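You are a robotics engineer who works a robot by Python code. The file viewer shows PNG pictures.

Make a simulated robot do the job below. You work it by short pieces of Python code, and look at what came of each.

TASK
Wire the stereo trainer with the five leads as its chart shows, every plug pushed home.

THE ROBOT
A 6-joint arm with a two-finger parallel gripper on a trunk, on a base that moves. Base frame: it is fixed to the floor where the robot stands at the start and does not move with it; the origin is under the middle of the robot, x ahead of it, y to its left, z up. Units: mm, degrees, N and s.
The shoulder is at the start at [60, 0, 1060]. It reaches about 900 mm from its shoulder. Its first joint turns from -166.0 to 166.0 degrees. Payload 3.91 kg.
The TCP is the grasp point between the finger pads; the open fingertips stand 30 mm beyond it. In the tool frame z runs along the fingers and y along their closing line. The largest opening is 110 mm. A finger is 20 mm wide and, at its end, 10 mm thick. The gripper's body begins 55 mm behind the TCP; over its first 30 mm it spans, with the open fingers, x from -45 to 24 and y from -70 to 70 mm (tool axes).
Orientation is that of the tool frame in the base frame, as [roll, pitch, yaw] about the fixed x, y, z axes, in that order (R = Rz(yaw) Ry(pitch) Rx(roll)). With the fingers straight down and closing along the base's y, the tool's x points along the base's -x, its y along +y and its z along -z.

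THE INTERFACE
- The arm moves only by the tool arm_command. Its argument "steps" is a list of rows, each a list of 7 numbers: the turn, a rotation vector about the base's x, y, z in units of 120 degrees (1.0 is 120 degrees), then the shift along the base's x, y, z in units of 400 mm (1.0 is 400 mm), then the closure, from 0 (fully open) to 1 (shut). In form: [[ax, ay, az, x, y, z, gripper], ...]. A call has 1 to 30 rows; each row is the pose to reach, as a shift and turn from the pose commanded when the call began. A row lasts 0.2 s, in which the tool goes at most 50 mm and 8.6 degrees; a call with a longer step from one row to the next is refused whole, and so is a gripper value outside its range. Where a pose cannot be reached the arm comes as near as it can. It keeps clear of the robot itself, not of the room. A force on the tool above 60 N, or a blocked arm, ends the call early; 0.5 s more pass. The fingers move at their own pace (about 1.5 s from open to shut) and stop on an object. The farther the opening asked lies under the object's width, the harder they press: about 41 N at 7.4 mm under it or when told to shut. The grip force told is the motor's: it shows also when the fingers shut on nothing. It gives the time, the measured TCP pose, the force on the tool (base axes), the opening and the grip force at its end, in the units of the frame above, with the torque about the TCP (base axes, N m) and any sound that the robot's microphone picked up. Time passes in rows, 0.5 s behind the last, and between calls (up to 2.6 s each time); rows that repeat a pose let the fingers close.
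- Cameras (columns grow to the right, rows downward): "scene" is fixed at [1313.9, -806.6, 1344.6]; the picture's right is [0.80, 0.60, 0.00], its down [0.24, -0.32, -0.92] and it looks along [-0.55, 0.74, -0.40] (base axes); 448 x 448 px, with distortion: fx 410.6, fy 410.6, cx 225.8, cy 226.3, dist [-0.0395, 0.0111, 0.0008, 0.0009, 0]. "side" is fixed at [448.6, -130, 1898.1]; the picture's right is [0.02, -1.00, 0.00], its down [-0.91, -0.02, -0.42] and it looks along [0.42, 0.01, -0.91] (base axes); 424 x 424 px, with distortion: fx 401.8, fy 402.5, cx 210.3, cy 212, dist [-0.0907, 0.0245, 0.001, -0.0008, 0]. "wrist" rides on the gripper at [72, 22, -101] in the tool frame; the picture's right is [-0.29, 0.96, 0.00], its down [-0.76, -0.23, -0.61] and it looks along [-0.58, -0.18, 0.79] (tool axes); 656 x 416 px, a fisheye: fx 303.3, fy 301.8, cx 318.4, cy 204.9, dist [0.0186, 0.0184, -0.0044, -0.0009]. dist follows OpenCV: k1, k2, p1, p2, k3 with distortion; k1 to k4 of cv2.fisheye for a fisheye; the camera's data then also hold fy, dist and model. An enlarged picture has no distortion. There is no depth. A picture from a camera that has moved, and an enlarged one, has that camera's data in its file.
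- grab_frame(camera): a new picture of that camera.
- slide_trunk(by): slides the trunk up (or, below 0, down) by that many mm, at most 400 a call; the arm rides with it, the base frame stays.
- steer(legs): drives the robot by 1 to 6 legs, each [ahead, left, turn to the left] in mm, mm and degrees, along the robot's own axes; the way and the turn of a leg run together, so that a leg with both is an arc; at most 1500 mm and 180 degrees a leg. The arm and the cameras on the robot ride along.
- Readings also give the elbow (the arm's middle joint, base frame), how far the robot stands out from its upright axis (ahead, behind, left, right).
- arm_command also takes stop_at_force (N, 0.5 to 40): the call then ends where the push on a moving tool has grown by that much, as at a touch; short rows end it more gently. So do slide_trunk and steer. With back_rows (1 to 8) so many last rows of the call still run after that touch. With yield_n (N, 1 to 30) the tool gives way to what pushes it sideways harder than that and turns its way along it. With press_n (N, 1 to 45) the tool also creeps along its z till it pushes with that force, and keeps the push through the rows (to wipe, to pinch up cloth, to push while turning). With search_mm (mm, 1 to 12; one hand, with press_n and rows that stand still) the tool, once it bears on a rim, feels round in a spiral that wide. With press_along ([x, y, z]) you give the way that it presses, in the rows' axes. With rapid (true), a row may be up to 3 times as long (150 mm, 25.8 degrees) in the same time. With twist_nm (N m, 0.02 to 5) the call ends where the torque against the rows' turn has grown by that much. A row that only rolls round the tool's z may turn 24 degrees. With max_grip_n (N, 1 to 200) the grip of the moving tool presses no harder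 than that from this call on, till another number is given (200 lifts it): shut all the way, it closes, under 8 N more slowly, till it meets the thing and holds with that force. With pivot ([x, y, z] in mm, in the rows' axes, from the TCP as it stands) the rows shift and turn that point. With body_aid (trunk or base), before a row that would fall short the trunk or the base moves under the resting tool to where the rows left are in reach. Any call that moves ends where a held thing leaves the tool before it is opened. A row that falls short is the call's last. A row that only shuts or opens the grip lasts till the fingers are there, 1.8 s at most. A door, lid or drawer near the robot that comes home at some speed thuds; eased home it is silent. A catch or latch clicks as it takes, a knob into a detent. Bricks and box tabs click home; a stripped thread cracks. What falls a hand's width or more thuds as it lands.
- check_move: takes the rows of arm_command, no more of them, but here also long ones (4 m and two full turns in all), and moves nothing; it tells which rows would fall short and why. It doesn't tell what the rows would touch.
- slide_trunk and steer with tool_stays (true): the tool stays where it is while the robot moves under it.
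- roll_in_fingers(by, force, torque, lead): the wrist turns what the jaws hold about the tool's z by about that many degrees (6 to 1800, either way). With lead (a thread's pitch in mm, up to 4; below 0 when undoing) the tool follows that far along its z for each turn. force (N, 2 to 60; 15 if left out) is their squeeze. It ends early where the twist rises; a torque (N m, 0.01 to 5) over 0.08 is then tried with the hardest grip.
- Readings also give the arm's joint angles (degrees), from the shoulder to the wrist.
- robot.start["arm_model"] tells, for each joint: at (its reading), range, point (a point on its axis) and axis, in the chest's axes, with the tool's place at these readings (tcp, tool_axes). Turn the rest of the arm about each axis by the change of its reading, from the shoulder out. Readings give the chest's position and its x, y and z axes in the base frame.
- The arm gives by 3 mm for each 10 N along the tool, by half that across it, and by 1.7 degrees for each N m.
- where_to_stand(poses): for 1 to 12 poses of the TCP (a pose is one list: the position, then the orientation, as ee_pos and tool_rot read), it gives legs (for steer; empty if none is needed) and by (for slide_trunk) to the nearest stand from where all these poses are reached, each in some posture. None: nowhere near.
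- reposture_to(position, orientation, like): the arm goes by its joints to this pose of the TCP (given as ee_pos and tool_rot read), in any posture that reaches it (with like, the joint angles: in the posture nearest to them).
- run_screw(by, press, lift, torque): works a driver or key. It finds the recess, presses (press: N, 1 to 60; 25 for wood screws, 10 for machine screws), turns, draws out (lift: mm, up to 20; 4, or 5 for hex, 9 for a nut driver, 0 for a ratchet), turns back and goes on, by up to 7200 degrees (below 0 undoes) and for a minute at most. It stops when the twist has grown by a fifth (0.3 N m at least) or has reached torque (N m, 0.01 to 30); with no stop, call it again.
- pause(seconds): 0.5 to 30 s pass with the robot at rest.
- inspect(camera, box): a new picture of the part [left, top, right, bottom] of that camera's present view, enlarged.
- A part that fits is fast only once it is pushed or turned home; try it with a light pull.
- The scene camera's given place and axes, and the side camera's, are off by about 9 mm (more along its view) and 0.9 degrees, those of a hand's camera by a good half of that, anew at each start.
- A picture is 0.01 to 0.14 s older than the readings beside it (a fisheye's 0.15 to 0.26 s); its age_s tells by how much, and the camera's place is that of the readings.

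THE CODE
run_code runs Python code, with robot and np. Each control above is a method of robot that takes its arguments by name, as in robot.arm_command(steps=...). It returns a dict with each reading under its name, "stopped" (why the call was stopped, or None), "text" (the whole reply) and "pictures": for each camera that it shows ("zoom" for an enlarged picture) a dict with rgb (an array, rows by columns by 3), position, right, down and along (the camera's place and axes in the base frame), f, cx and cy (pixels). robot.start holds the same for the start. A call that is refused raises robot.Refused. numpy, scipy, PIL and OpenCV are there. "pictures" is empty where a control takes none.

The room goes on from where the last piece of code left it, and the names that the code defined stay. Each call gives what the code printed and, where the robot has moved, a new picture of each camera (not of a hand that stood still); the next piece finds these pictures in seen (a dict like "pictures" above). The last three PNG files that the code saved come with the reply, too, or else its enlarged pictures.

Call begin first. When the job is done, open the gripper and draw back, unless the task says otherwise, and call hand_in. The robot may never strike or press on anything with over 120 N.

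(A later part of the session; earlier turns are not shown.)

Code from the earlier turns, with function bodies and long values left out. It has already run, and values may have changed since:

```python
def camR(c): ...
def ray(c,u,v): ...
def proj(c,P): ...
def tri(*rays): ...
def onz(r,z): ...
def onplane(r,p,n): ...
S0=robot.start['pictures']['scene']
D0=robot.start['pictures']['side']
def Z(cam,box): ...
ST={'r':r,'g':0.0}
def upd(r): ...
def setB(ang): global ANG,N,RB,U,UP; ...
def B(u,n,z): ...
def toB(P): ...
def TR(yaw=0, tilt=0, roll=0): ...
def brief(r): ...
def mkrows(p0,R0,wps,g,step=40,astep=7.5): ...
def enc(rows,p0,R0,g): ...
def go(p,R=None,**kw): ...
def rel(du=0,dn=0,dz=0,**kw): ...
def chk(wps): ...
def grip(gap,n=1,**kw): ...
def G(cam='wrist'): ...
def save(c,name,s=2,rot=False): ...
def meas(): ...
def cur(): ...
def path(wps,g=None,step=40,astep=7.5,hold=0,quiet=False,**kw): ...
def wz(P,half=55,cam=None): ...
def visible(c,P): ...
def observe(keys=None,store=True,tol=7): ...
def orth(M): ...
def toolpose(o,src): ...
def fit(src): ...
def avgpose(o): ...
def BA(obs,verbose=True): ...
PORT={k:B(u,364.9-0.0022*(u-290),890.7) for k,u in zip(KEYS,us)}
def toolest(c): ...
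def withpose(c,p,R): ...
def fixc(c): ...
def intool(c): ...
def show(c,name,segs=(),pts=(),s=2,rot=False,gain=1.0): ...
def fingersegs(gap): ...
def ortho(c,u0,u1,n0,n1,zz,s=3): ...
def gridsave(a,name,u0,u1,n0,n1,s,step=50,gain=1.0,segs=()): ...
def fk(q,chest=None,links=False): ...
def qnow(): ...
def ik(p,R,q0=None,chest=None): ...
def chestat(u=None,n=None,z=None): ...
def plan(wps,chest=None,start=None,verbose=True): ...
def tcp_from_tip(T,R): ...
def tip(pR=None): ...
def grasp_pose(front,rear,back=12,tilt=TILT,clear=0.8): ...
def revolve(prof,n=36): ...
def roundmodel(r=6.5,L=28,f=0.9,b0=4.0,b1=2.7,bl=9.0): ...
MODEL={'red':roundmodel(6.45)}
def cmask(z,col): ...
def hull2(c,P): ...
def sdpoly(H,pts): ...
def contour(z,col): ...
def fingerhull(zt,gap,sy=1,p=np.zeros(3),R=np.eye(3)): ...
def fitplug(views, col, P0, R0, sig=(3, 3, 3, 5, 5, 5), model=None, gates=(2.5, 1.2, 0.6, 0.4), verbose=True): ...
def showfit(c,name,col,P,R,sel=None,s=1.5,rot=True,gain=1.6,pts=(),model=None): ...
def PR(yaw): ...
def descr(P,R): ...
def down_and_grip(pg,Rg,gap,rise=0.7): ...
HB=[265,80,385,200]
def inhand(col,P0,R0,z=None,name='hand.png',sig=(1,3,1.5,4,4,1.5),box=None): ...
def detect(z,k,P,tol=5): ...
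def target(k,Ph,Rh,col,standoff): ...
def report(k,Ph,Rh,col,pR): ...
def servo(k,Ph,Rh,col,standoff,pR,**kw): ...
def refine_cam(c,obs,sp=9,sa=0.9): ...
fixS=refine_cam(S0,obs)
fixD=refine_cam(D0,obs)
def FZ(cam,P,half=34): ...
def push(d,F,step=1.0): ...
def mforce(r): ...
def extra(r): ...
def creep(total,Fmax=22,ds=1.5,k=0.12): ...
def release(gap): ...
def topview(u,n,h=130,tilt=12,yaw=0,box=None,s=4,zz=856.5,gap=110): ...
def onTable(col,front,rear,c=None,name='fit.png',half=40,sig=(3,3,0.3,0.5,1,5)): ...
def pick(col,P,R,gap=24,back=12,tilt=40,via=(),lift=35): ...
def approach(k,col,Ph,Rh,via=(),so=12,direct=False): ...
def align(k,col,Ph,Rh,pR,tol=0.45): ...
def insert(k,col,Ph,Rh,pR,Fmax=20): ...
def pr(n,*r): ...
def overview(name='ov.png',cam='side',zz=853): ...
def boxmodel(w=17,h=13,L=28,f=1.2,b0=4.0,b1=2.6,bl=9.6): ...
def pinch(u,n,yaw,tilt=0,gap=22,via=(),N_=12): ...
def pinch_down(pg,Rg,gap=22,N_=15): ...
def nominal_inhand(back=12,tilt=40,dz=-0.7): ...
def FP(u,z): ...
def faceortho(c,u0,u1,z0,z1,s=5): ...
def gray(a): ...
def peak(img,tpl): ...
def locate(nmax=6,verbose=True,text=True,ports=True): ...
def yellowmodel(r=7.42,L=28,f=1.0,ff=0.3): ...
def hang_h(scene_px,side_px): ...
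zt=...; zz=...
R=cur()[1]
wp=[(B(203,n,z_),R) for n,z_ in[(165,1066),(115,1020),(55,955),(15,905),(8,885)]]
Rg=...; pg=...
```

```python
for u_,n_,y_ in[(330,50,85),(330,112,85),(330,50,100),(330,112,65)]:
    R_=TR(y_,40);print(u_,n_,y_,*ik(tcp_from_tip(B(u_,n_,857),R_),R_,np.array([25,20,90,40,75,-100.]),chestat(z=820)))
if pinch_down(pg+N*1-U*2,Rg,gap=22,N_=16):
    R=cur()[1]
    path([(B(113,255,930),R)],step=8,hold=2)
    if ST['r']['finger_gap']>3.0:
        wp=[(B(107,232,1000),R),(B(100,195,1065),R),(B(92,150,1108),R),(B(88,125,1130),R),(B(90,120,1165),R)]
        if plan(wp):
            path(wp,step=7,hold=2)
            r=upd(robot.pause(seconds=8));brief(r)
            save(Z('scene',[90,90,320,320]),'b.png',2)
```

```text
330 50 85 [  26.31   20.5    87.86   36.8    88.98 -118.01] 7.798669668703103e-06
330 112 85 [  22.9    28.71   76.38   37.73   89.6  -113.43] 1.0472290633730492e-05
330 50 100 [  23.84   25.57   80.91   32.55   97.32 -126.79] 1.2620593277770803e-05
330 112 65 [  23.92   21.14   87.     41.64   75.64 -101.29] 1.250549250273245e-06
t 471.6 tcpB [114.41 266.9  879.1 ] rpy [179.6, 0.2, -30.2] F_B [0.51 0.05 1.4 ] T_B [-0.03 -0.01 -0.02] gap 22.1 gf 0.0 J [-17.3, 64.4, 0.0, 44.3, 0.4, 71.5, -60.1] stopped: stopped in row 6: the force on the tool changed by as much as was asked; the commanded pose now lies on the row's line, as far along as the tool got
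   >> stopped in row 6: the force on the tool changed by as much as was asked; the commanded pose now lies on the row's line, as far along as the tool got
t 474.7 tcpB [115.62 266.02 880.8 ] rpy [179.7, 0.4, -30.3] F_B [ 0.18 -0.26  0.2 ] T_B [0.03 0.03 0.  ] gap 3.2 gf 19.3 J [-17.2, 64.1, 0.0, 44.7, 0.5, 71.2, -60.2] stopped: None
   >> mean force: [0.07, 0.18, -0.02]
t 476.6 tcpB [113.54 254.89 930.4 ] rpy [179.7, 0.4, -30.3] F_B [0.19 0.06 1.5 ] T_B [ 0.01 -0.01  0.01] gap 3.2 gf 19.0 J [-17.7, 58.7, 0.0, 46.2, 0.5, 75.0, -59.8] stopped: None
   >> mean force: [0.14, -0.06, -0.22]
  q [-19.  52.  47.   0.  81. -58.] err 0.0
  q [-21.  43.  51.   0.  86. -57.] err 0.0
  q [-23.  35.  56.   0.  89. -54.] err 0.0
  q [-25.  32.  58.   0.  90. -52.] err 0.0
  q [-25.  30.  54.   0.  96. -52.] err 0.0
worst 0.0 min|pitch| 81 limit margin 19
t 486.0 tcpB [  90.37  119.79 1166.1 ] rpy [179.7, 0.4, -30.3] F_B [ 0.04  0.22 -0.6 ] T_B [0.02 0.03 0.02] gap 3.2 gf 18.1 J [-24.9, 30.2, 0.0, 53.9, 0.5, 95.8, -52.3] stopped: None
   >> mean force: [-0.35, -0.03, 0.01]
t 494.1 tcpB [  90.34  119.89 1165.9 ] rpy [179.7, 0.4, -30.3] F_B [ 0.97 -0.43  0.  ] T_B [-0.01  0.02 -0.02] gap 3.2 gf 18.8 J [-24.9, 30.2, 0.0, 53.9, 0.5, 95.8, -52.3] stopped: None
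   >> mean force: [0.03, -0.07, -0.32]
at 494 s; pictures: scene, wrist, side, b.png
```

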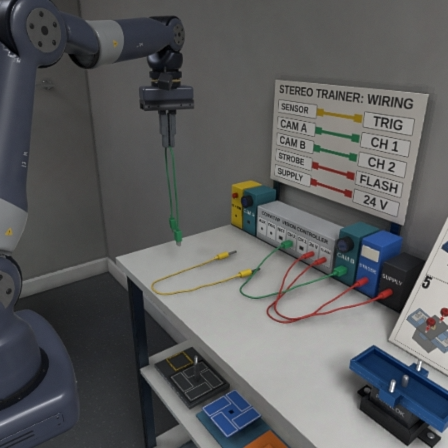

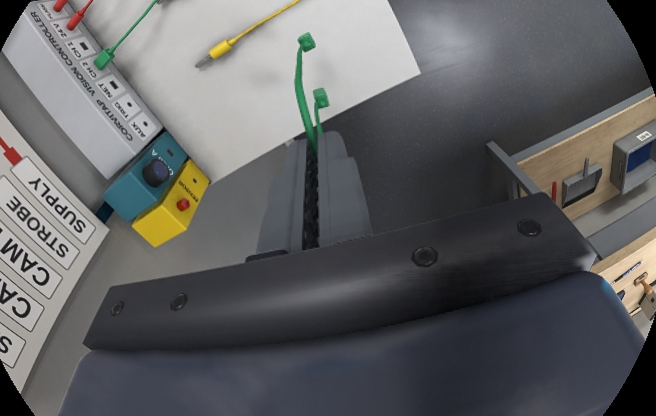

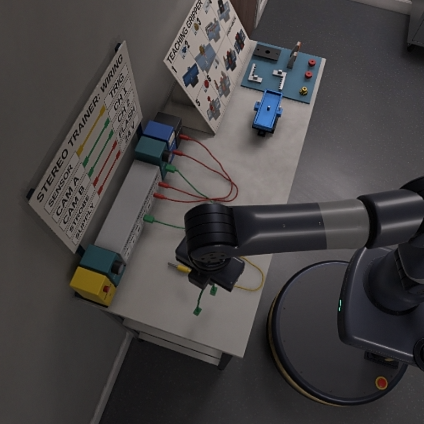

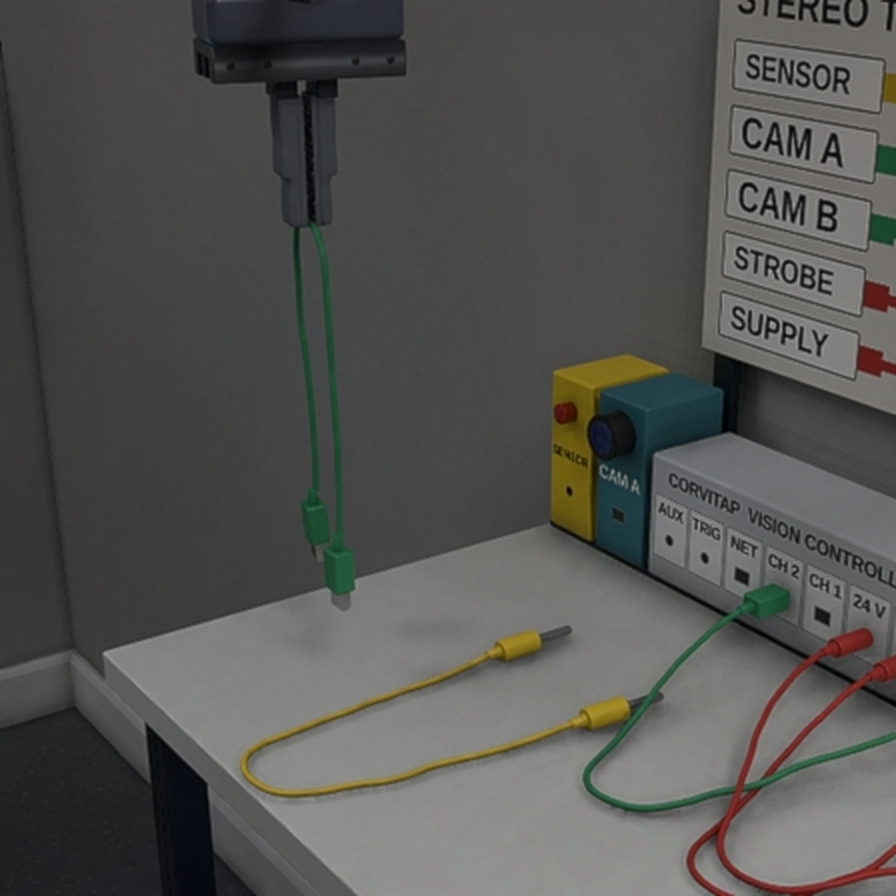

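```python
wp=[(B(110,116,1168),TR(72,0)),(B(280,88,1168),TR(-5,0)),(B(292,86,1160),TR(-8,0))]
if plan(wp):
    path(wp,step=6,astep=3,hold=1)
    r=upd(robot.pause(seconds=20))
    zz=fixS(Z('scene',[130,130,330,330]));save(zz,'a.png',2)
    R=cur()[1];dv=np.array([0.985,-0.17])
    wp=[(B(*(np.array([292,86])+dv*s_),z_),R) for s_,z_ in[(0,1132),(15,1120),(42,1106)]]
    path(wp,step=4,hold=3)
    save(Z('scene',[150,190,310,350]),'b.png',2)
```

```text
q [-23.  28.  56.   0.  95. -49.] err 0.0
  q [-3. 18. 71.  0. 92.  7.] err 0.0
  q [-1. 17. 73.  0. 90.  9.] err 0.0
worst 0.0 min|pitch| 90 limit margin 20
t 505.5 tcpB [ 292.27   85.59 1161.5 ] rpy [-179.6, -0.3, -114.9] F_B [-0.21  0.35 -1.6 ] T_B [0.02 0.01 0.02] gap 3.2 gf 18.6 J [-1.3, 17.2, 0.0, 72.3, -0.3, 90.8, 8.6] stopped: None
t 530.3 tcpB [ 333.56   78.13 1106.3 ] rpy [-179.6, -0.2, -115.4] F_B [-0.13 -0.25 -0.2 ] T_B [-0.02 -0.01 -0.01] gap 3.2 gf 18.4 J [4.6, 17.8, 0.0, 80.9, -0.4, 81.5, 3.3] stopped: None
   >> mean force: [-0.1, 0.33, -0.09]
at 530 s; pictures: scene, wrist, side, a.png, b.png
```

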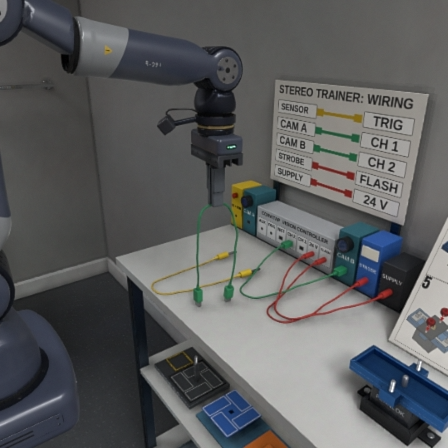

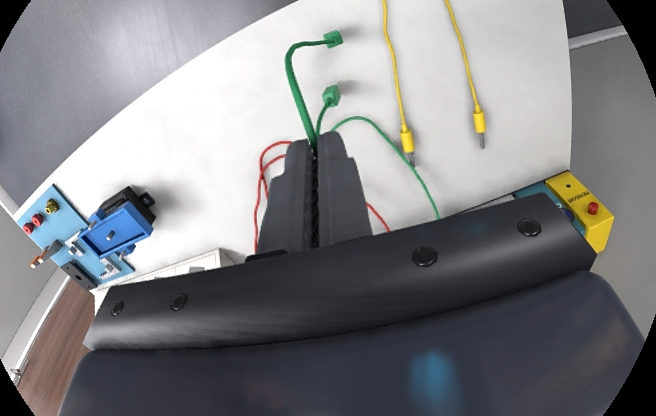

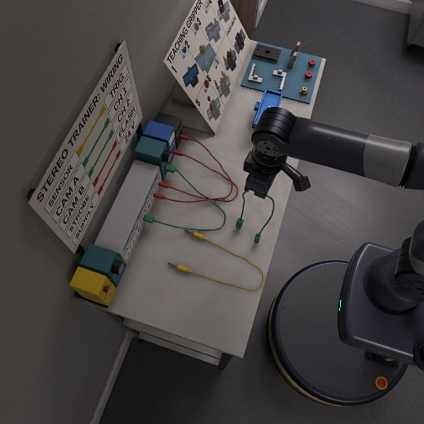

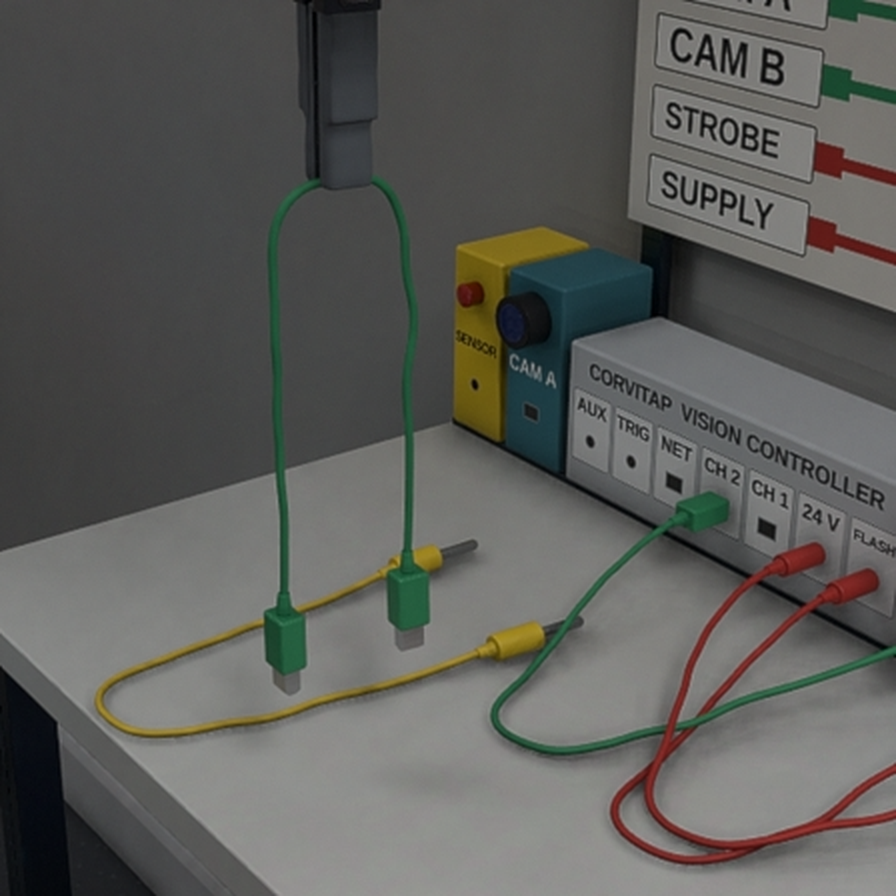

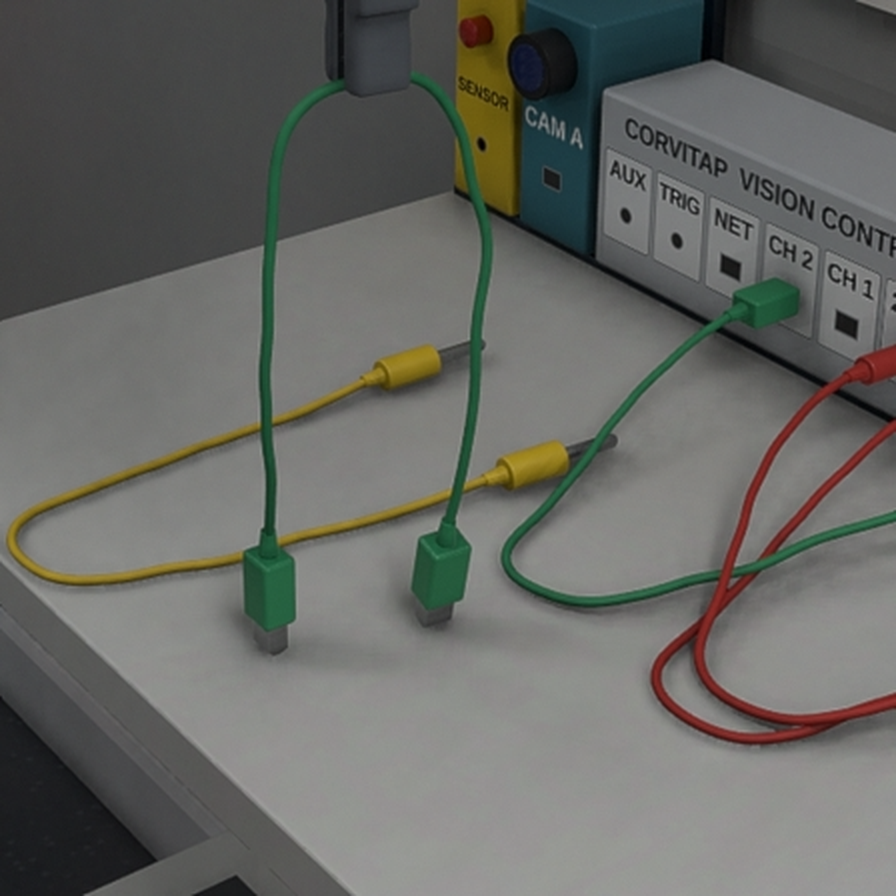

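```python
R=cur()[1]
wp=[(B(*(np.array([292,86])+dv*s_),z_),R) for s_,z_ in[(85,1070),(135,1020),(195,955),(240,902),(247,885)]]
if plan(wp):
    path(wp,step=8,hold=3)
    grip(16,3,max_grip_n=200)
    rel(dz=70,step=15,quiet=True)
    go(B(400,100,990),TR(0,10),quiet=True)
    r=upd(robot.slide_trunk(by=-220,tool_stays=True)); brief(r); ST['cmd']=meas()
    c=topview(345,105,h=130,tilt=8,box=(240,460,0,200)); cG=c
    save(withpose(wz(B(330,82,856),85,c),*c['tool']),'a.png',1.6,True)
```

```text
q [11. 19. 86.  0. 75. -3.] err 0.0
  q [ 18.  23.  90.   0.  67. -10.] err 0.0
  q [ 26.  30.  92.   0.  57. -18.] err 0.0
  q [ 31.  38.  92.   0.  50. -23.] err 0.0
  q [ 32.  40.  92.   0.  48. -24.] err 0.0
worst 0.0 min|pitch| 48 limit margin 40
t 540.5 tcpB [536.44  43.49 886.1 ] rpy [-179.6, -0.2, -115.4] F_B [-0.04 -0.54  0.2 ] T_B [0.02 0.03 0.  ] gap 3.2 gf 18.8 J [32.0, 39.7, 0.0, 91.8, -0.6, 48.5, -23.8] stopped: None
   >> mean force: [-0.45, -0.36, -0.01]
t 541.5 tcpB [536.12  43.5  886.6 ] rpy [-179.6, -0.3, -115.4] F_B [ 0.03 -0.1  -0.4 ] T_B [-0.01 -0.01  0.03] gap 16.3 gf 0.1 J [32.0, 39.8, 0.0, 91.7, -0.6, 48.6, -23.8] stopped: None
   >> mean force: [-0.06, 0.06, -0.01]
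t 548.2 tcpB [401.43  98.64 990.  ] rpy [-179.5, 10.1, -107.2] F_B [-0.51 -0.37  0.8 ] T_B [-0.02 -0.01 -0.01] gap 16.3 gf 0.1 J [14.2, 15.4, 0.0, 66.7, 2.1, 87.9, -14.3] stopped: None
worst 0.0 min|pitch| 88 limit margin 27
at 550 s; pictures: scene, wrist, side, o.png, a.png
```

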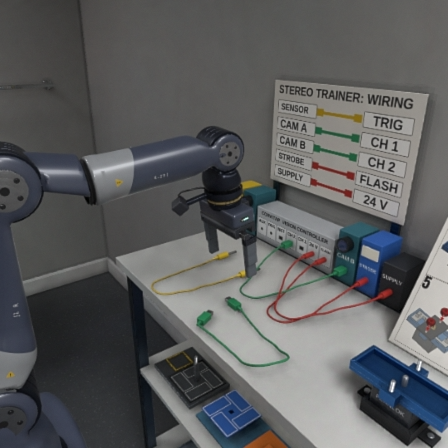

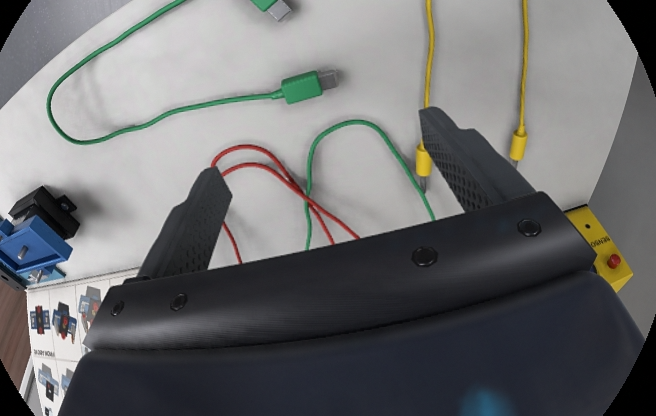

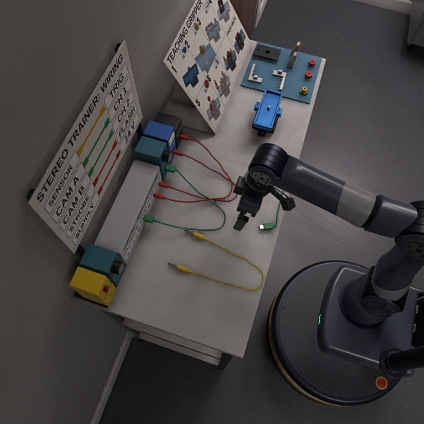

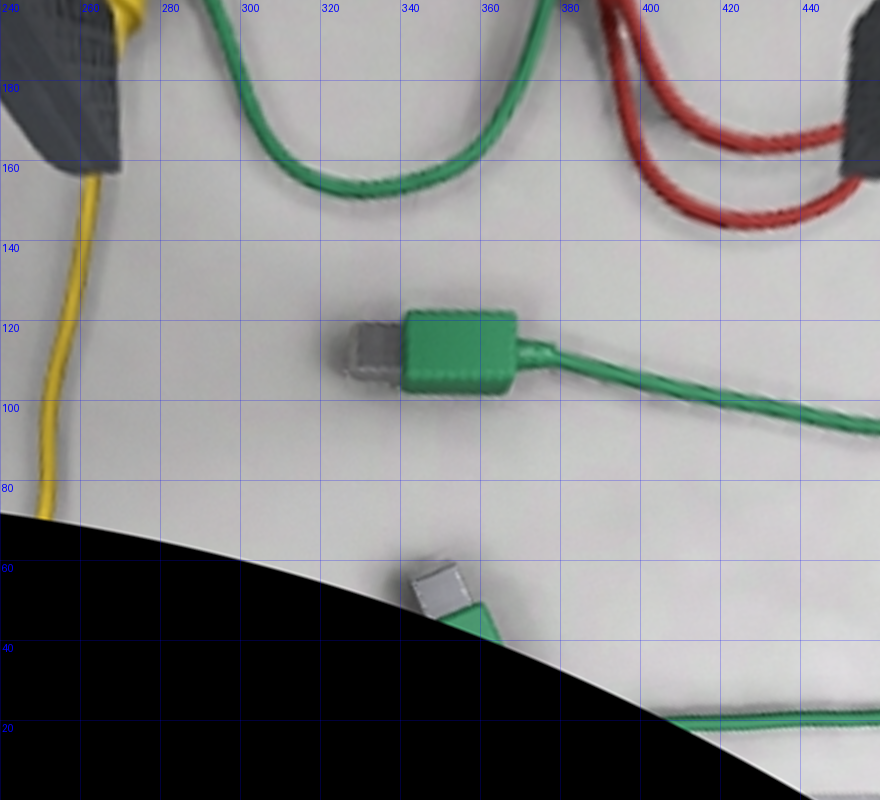

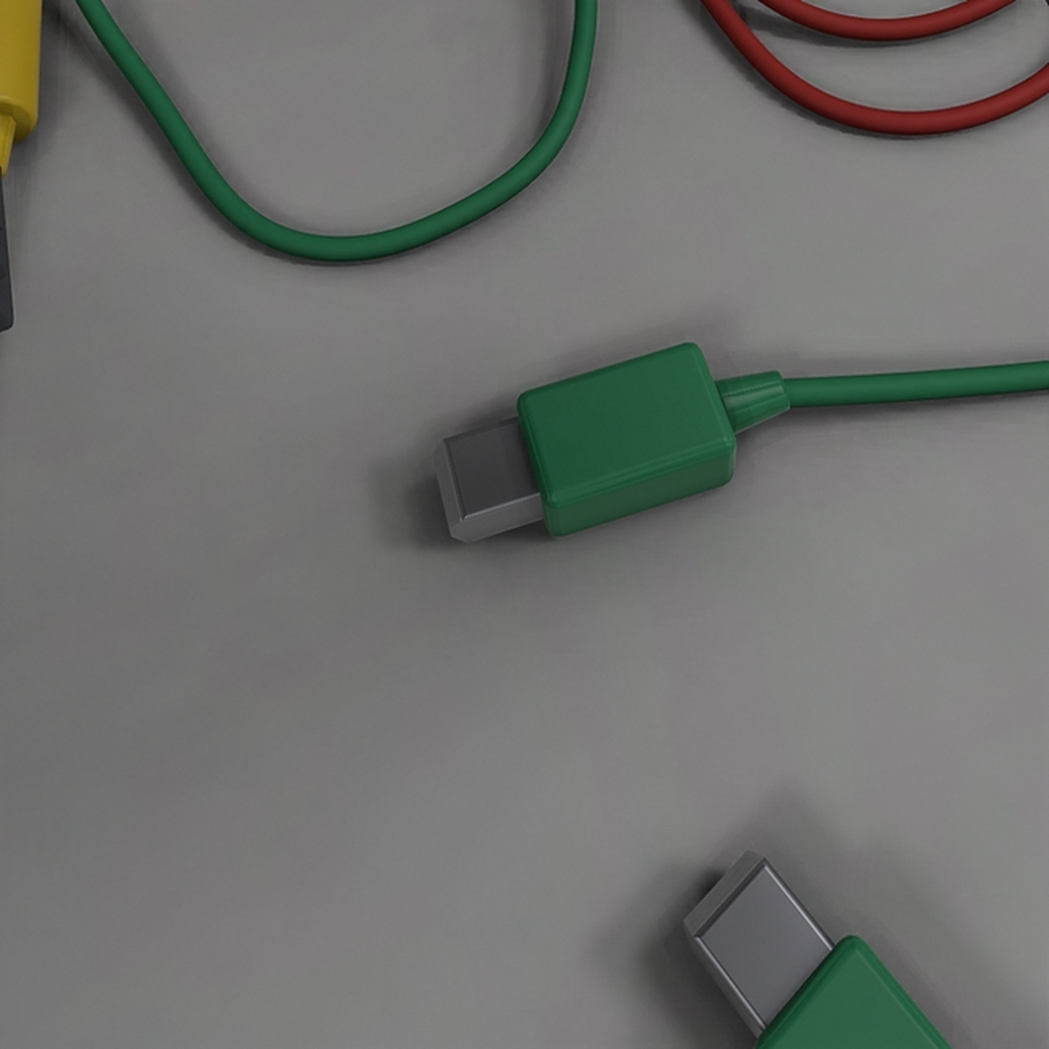

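```python
c=topview(205,215,h=130,tilt=10,box=(80,340,120,340))
```

```text
worst 0.0 min|pitch| 89 limit margin 21
at 552 s; pictures: scene, wrist, side, o.png
```

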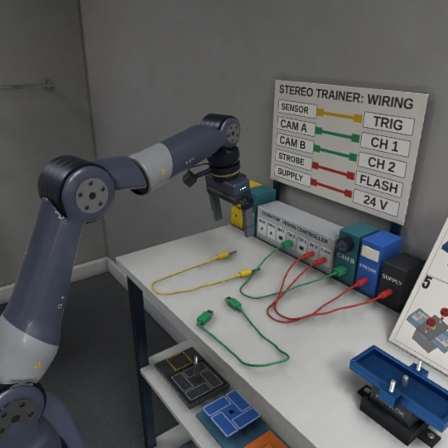

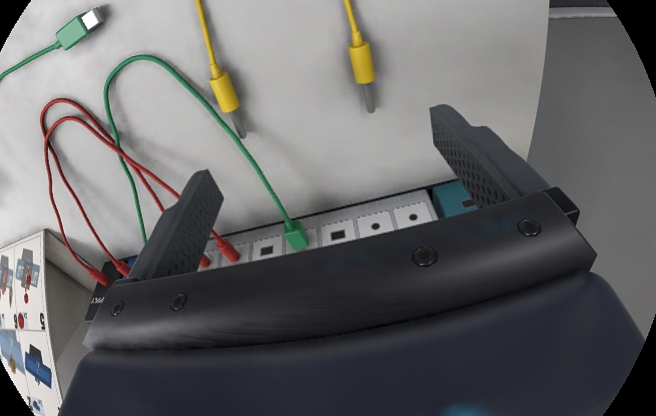

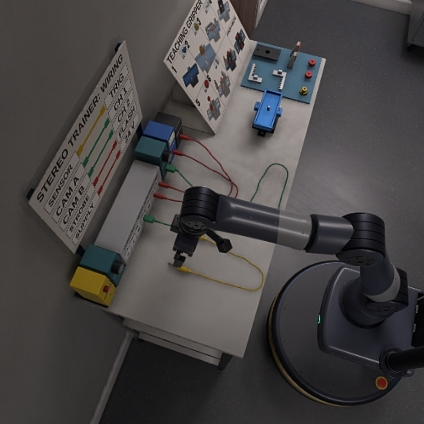

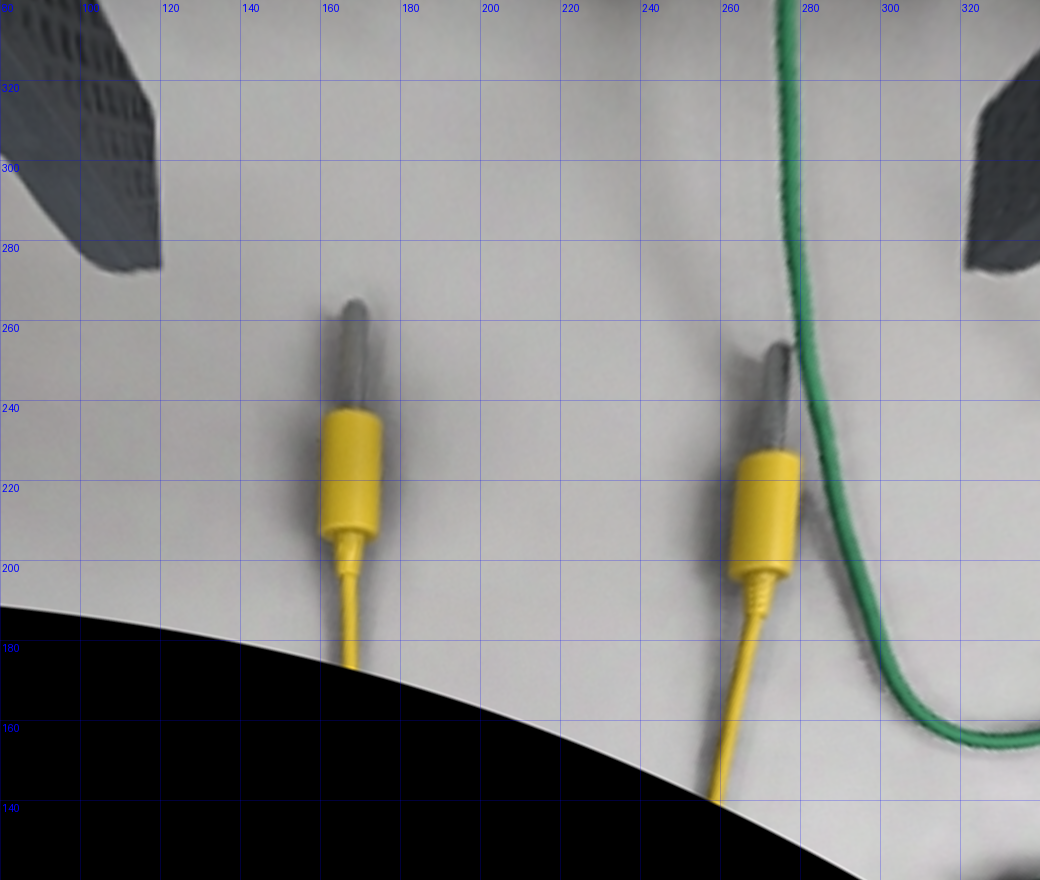

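```python
MODEL['yellow']=yellowmodel(r=7.36,L=27.8)
P,R=onTable('yellow',(168,236),(167.5,208),c,half=55)
res=pick('yellow',P,R,gap=26,lift=45)
```

```text
fit n [383] rms [0.07] x [-0.03 -2.71  2.34  0.31 -0.42 -0.69]
front [167.92 233.29 859.84] yaw -1.71 pitch 0.32 roll -0.41
  q [-19.  19.  77. -18.  47.  28.] err 0.0
  q [-19.  21.  83. -20.  40.  32.] err 0.0
  q [-19.  22.  85. -22.  37.  34.] err 0.0
worst 0.0 min|pitch| 37 limit margin 45
fit n [453] rms [0.07] x [-1.93 -0.79  0.46  0.47  0.05  0.24]
front [165.97 232.56 857.96] yaw -1.47 pitch 0.47 roll 0.05
t 557.5 tcpB [164.97 200.74 880.6 ] rpy [179.7, 39.8, -108.9] F_B [-0.27  0.86 -0.6 ] T_B [ 0.07 -0.02 -0.02] gap 26.3 gf 0.1 J [-19.0, 22.3, 0.0, 85.0, -21.4, 36.7, 33.4] stopped: stopped in row 9: the force on the tool changed by as much as was asked; the commanded pose now lies on the row's line, as far along as the tool got
   >> stopped in row 9: the force on the tool changed by as much as was asked; the commanded pose now lies on the row's line, as far along as the tool got
low corner [165.13 212.26 851.15]
t 559.2 tcpB [165.61 201.36 879.6 ] rpy [-179.9, 40.1, -108.5] F_B [-0.04  1.14 -0.6 ] T_B [ 0.04 -0.02 -0.01] gap 13.2 gf 40.9 J [-19.1, 22.1, 0.0, 85.2, -22.2, 36.5, 34.0] stopped: None
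   >> mean force: [-0.31, 0.35, 0.03]
t 560.5 tcpB [165.09 200.36 926.3 ] rpy [-179.9, 40.0, -108.6] F_B [ 0.35 -0.1  -0.3 ] T_B [ 0.03 -0.    0.01] gap 13.2 gf 41.0 J [-19.1, 19.8, 0.0, 80.1, -19.0, 43.5, 29.8] stopped: None
   >> mean force: [-0.36, -0.15, -0.49]
fit n [234] rms [0.14] x [-0.13  0.95  0.    1.23  0.12  0.66]
at 561 s; pictures: scene, wrist, side, fit.png, pre.png, hand.png
```

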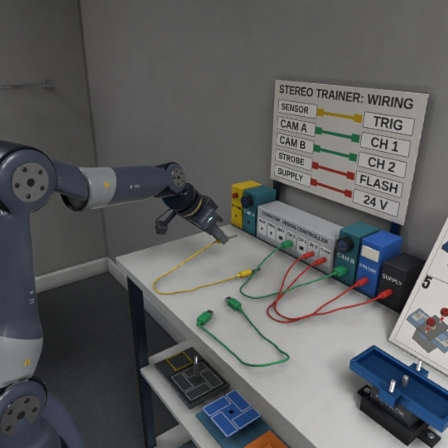

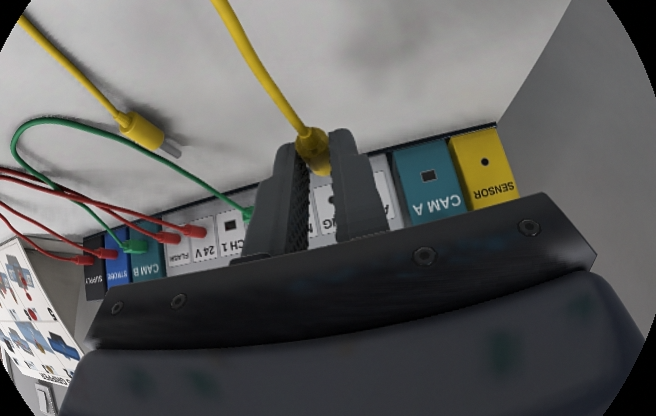

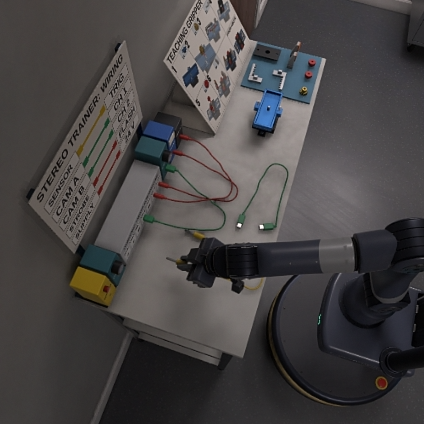

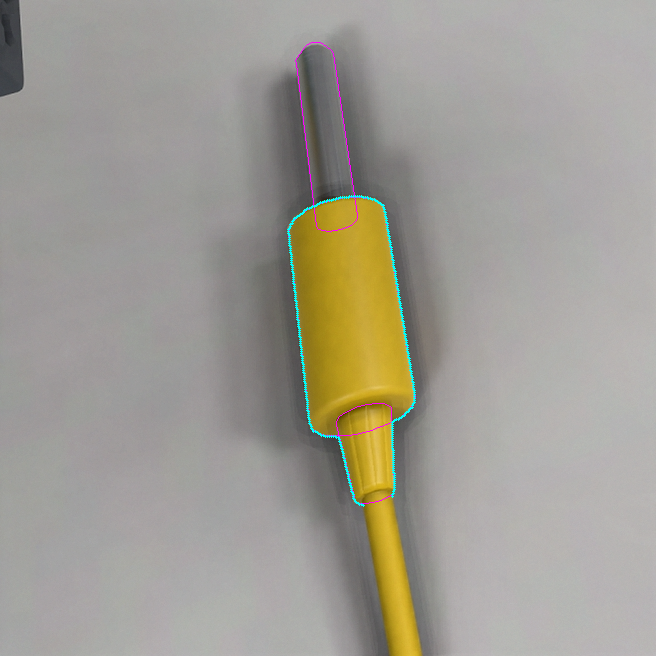

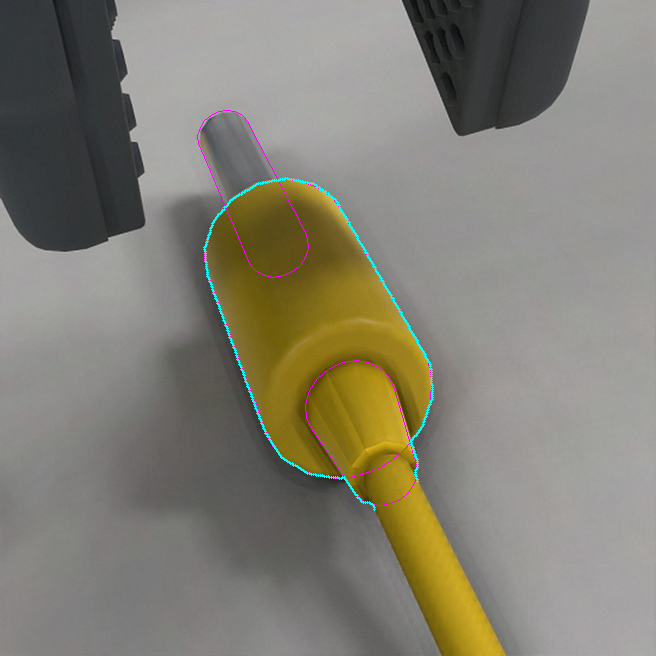

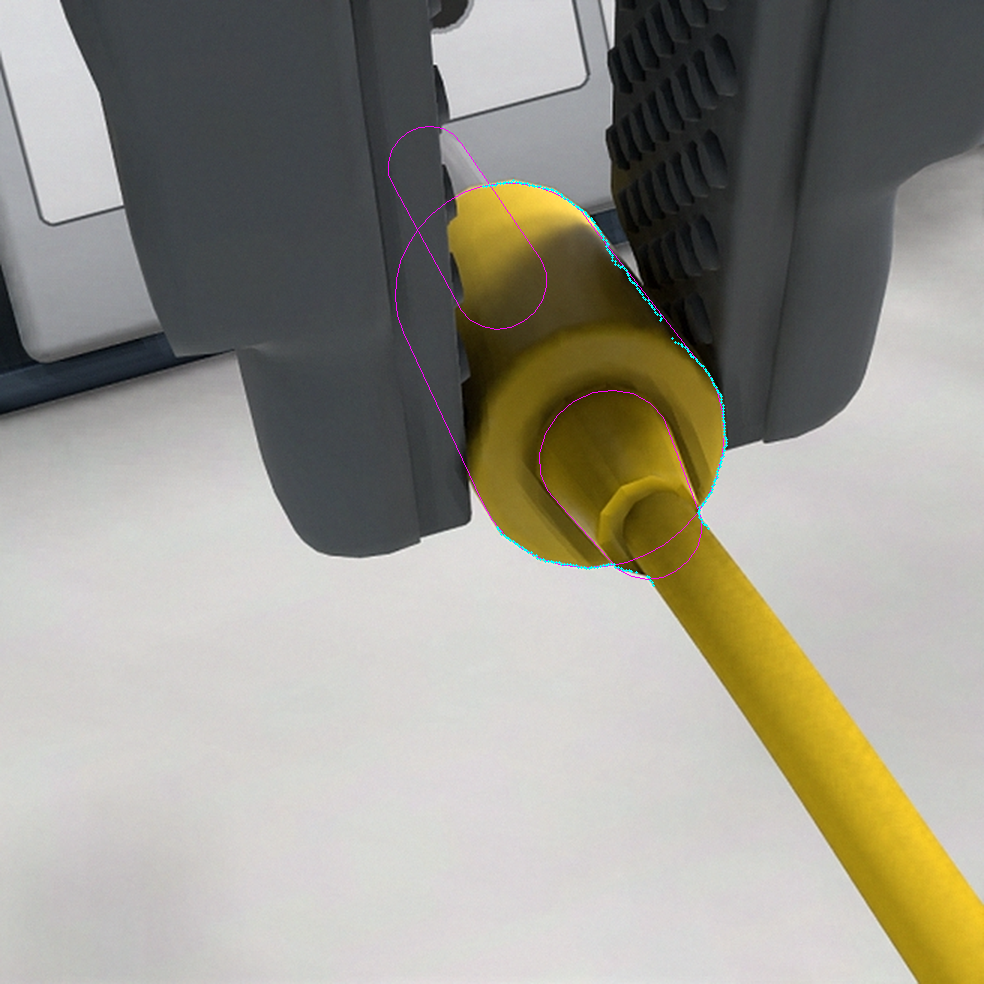

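```python
Ph,Rh=res
pt,Rt=target('SENSOR',Ph,Rh,'yellow',12)
via=[(B(110,215,930),Rt),(pt-N*40+UP*8,Rt)]
pR=approach('SENSOR','yellow',Ph,Rh,via=via)
if pR: pR=align('SENSOR','yellow',Ph,Rh,pR,tol=0.5)
if pR:
    showfit(withpose(Z('wrist',HB),*pR),'hand.png','yellow',pR[0]+pR[1]@Ph,pR[1]@Rh,gain=1.8,pts=[PORT['SENSOR']])
    for cam in('scene','side'):
        showfit(FZ(cam,PORT['SENSOR']-N*20),cam+'.png','yellow',pR[0]+pR[1]@Ph,pR[1]@Rh,s=2.2,rot=False,pts=[PORT[k] for k in('SENSOR','CAMA')])
```

```text
q [-25.  25.  72. -21.  49.  34.] err 0.0
  q [-31.  36.  56. -23.  55.  39.] err 0.0
  q [-29.  40.  51. -22.  56.  37.] err 0.0
  q [-29.  43.  47. -21.  57.  36.] err 0.0
worst 0.0 min|pitch| 49 limit margin 45
t 563.5 tcpB [ 32.29 293.48 913.2 ] rpy [-179.9, 39.1, -107.7] F_B [0.1  0.03 0.7 ] T_B [-0.02 -0.02 -0.02] gap 13.2 gf 41.2 J [-28.6, 42.6, 0.0, 48.1, -21.7, 56.0, 35.8] stopped: None
   >> mean force: [-0.01, -0.12, 0.12]
locate ['AUX', 'TRIG', 'NET'] rms(sigma) 0.2 corr [ 0.1  -0.02  0.16] [ 0.02 -0.01  0.01]
SENSOR pin tip - port (u,n,z) [ -0.73 -10.36  -1.44] | body front [ -0.65 -40.36  -1.6 ]  yaw 0.16 pitch 0.30 roll 0.05
SENSOR pin tip - port (u,n,z) [ 0.64 -2.79  0.71] | body front [  0.45 -32.79   0.82]  yaw -0.36 pitch -0.21 roll 0.23
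SENSOR pin tip - port (u,n,z) [-0.06 -3.22 -0.24] | body front [ -0.26 -33.22  -0.34]  yaw -0.39 pitch 0.20 roll -0.15
at 566 s; pictures: scene, wrist, side, hand.png, scene.png, side.png
```

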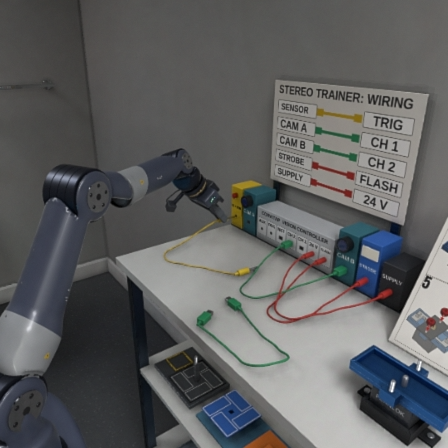

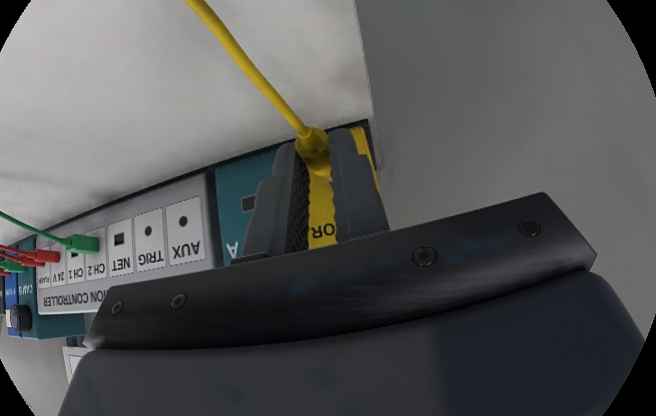

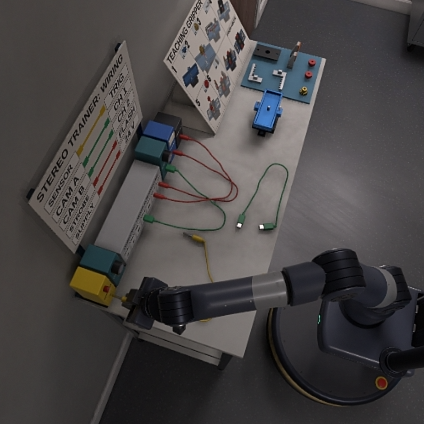

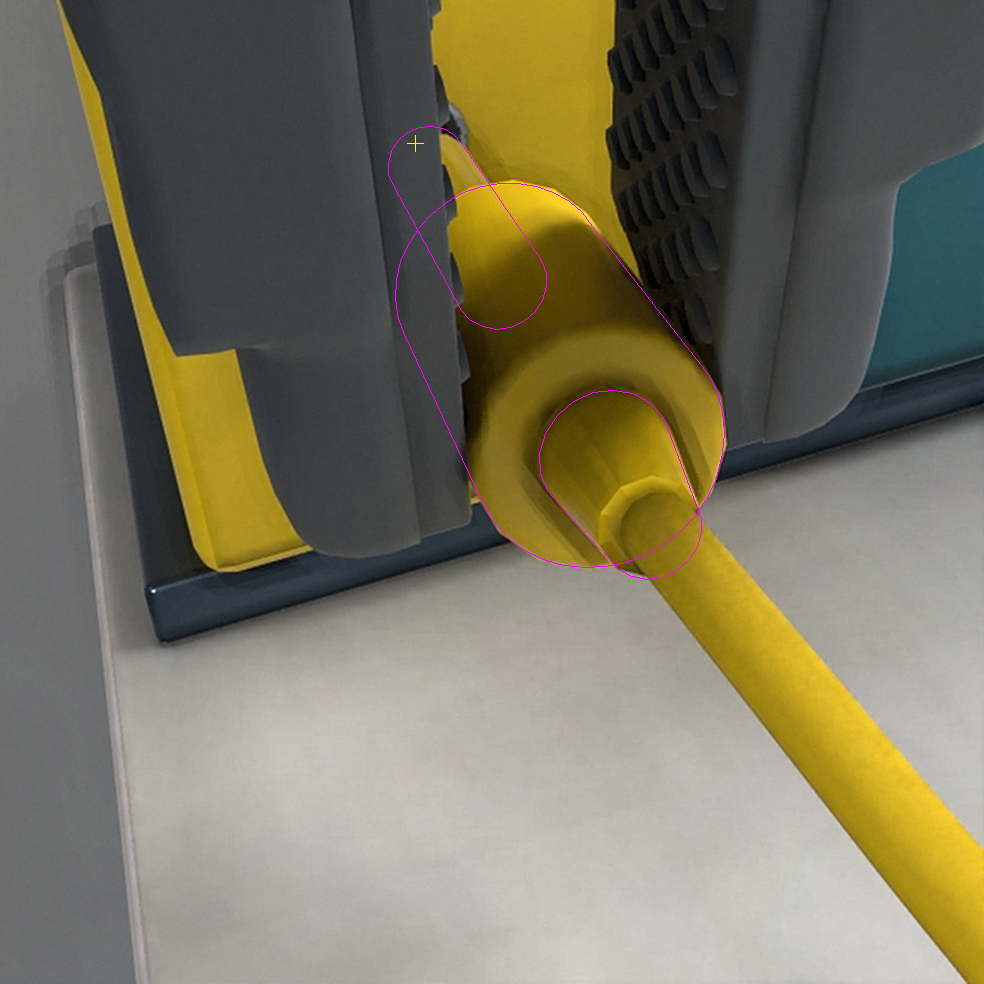

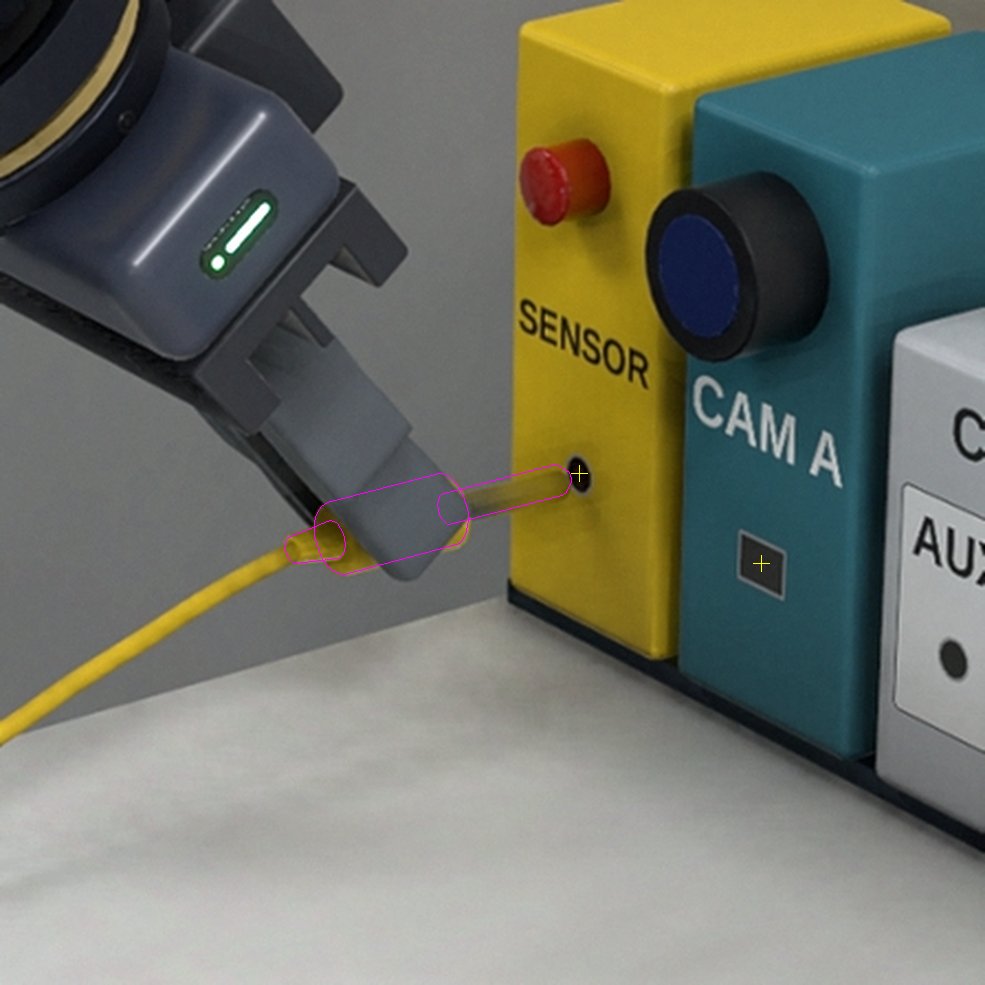

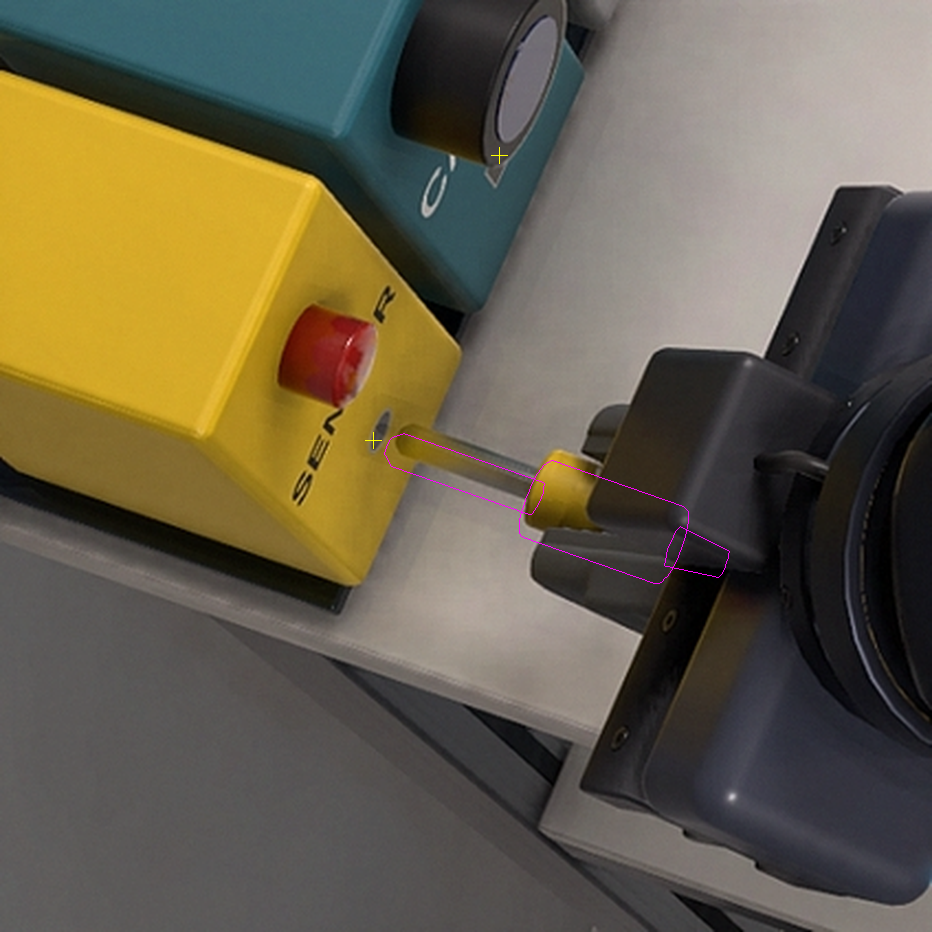

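```python
ok=insert('SENSOR','yellow',Ph,Rh,pR,Fmax=22);print('snap',ok)
save(FZ('side',PORT['SENSOR']-N*10+UP*10),'side.png',2);save(FZ('scene',PORT['SENSOR']-N*20+UP*30,38),'scene.png',2)
```

```text
SENSOR pin tip - port (u,n,z) [-0.06 -3.22 -0.24] | body front [ -0.26 -33.22  -0.34]  yaw -0.39 pitch 0.20 roll -0.15
F [-0.53 -0.27 -0.21] []
  +3.0 tip [ 33.2  327.45 891.15] F [-1.08 -0.72  0.34] gap 13.2 []
  +6.0 tip [ 33.41 328.78 890.65] F [-1.15 -0.98 -0.01] gap 13.2 []
  +9.0 tip [ 33.9  332.72 892.75] F [-1.02 -2.29  0.59] gap 13.2 []
  +12.0 tip [ 33.31 334.3  891.19] F [-0.69 -6.09 -0.97] gap 13.2 []
  +15.0 tip [ 33.15 337.84 890.79] F [-0.86 -3.99  0.1 ] gap 13.2 []
  +18.0 tip [ 32.58 339.99 892.12] F [-1.44 -8.9  -0.24] gap 13.2 []
  +21.0 tip [ 34.78 341.41 890.66] F [  0.38 -14.66  -0.35] gap 13.2 []
  +24.0 tip [ 32.03 340.57 891.13] F [  1.63 -18.26  -0.94] gap 13.2 []
  +25.0 tip [ 32.17 341.04 891.23] F [  1.25 -20.23  -1.29] gap 13.2 []
  +26.0 tip [ 33.99 342.96 890.9 ] F [  0.35 -21.36  -1.5 ] gap 13.2 []
  +27.0 tip [ 33.5  348.   890.72] F [  0.83 -14.73  -0.99] gap 13.2 []
  +28.5 tip [ 33.86 348.54 891.22] F [  1.13 -14.88  -0.54] gap 13.2 []
  +30.0 tip [ 33.9  349.93 891.22] F [  0.07 -14.09  -0.75] gap 13.2 []
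  +31.5 tip [ 33.16 350.99 889.86] F [ -0.23 -14.33  -0.4 ] gap 13.2 ['heard: snap']
  +33.0 tip [ 32.75 352.65 891.76] F [ -0.06 -14.95  -0.59] gap 13.2 []
  +34.5 tip [ 32.72 352.7  891.72] F [  0.38 -17.3   -0.45] gap 13.2 []
SENSOR pin tip - port (u,n,z) [-0.34 30.2   0.22] | body front [-0.4  0.2  0.5]  yaw -0.11 pitch -0.53 roll -0.13
snap True
at 589 s; pictures: scene, wrist, side, side.png, scene.png
```

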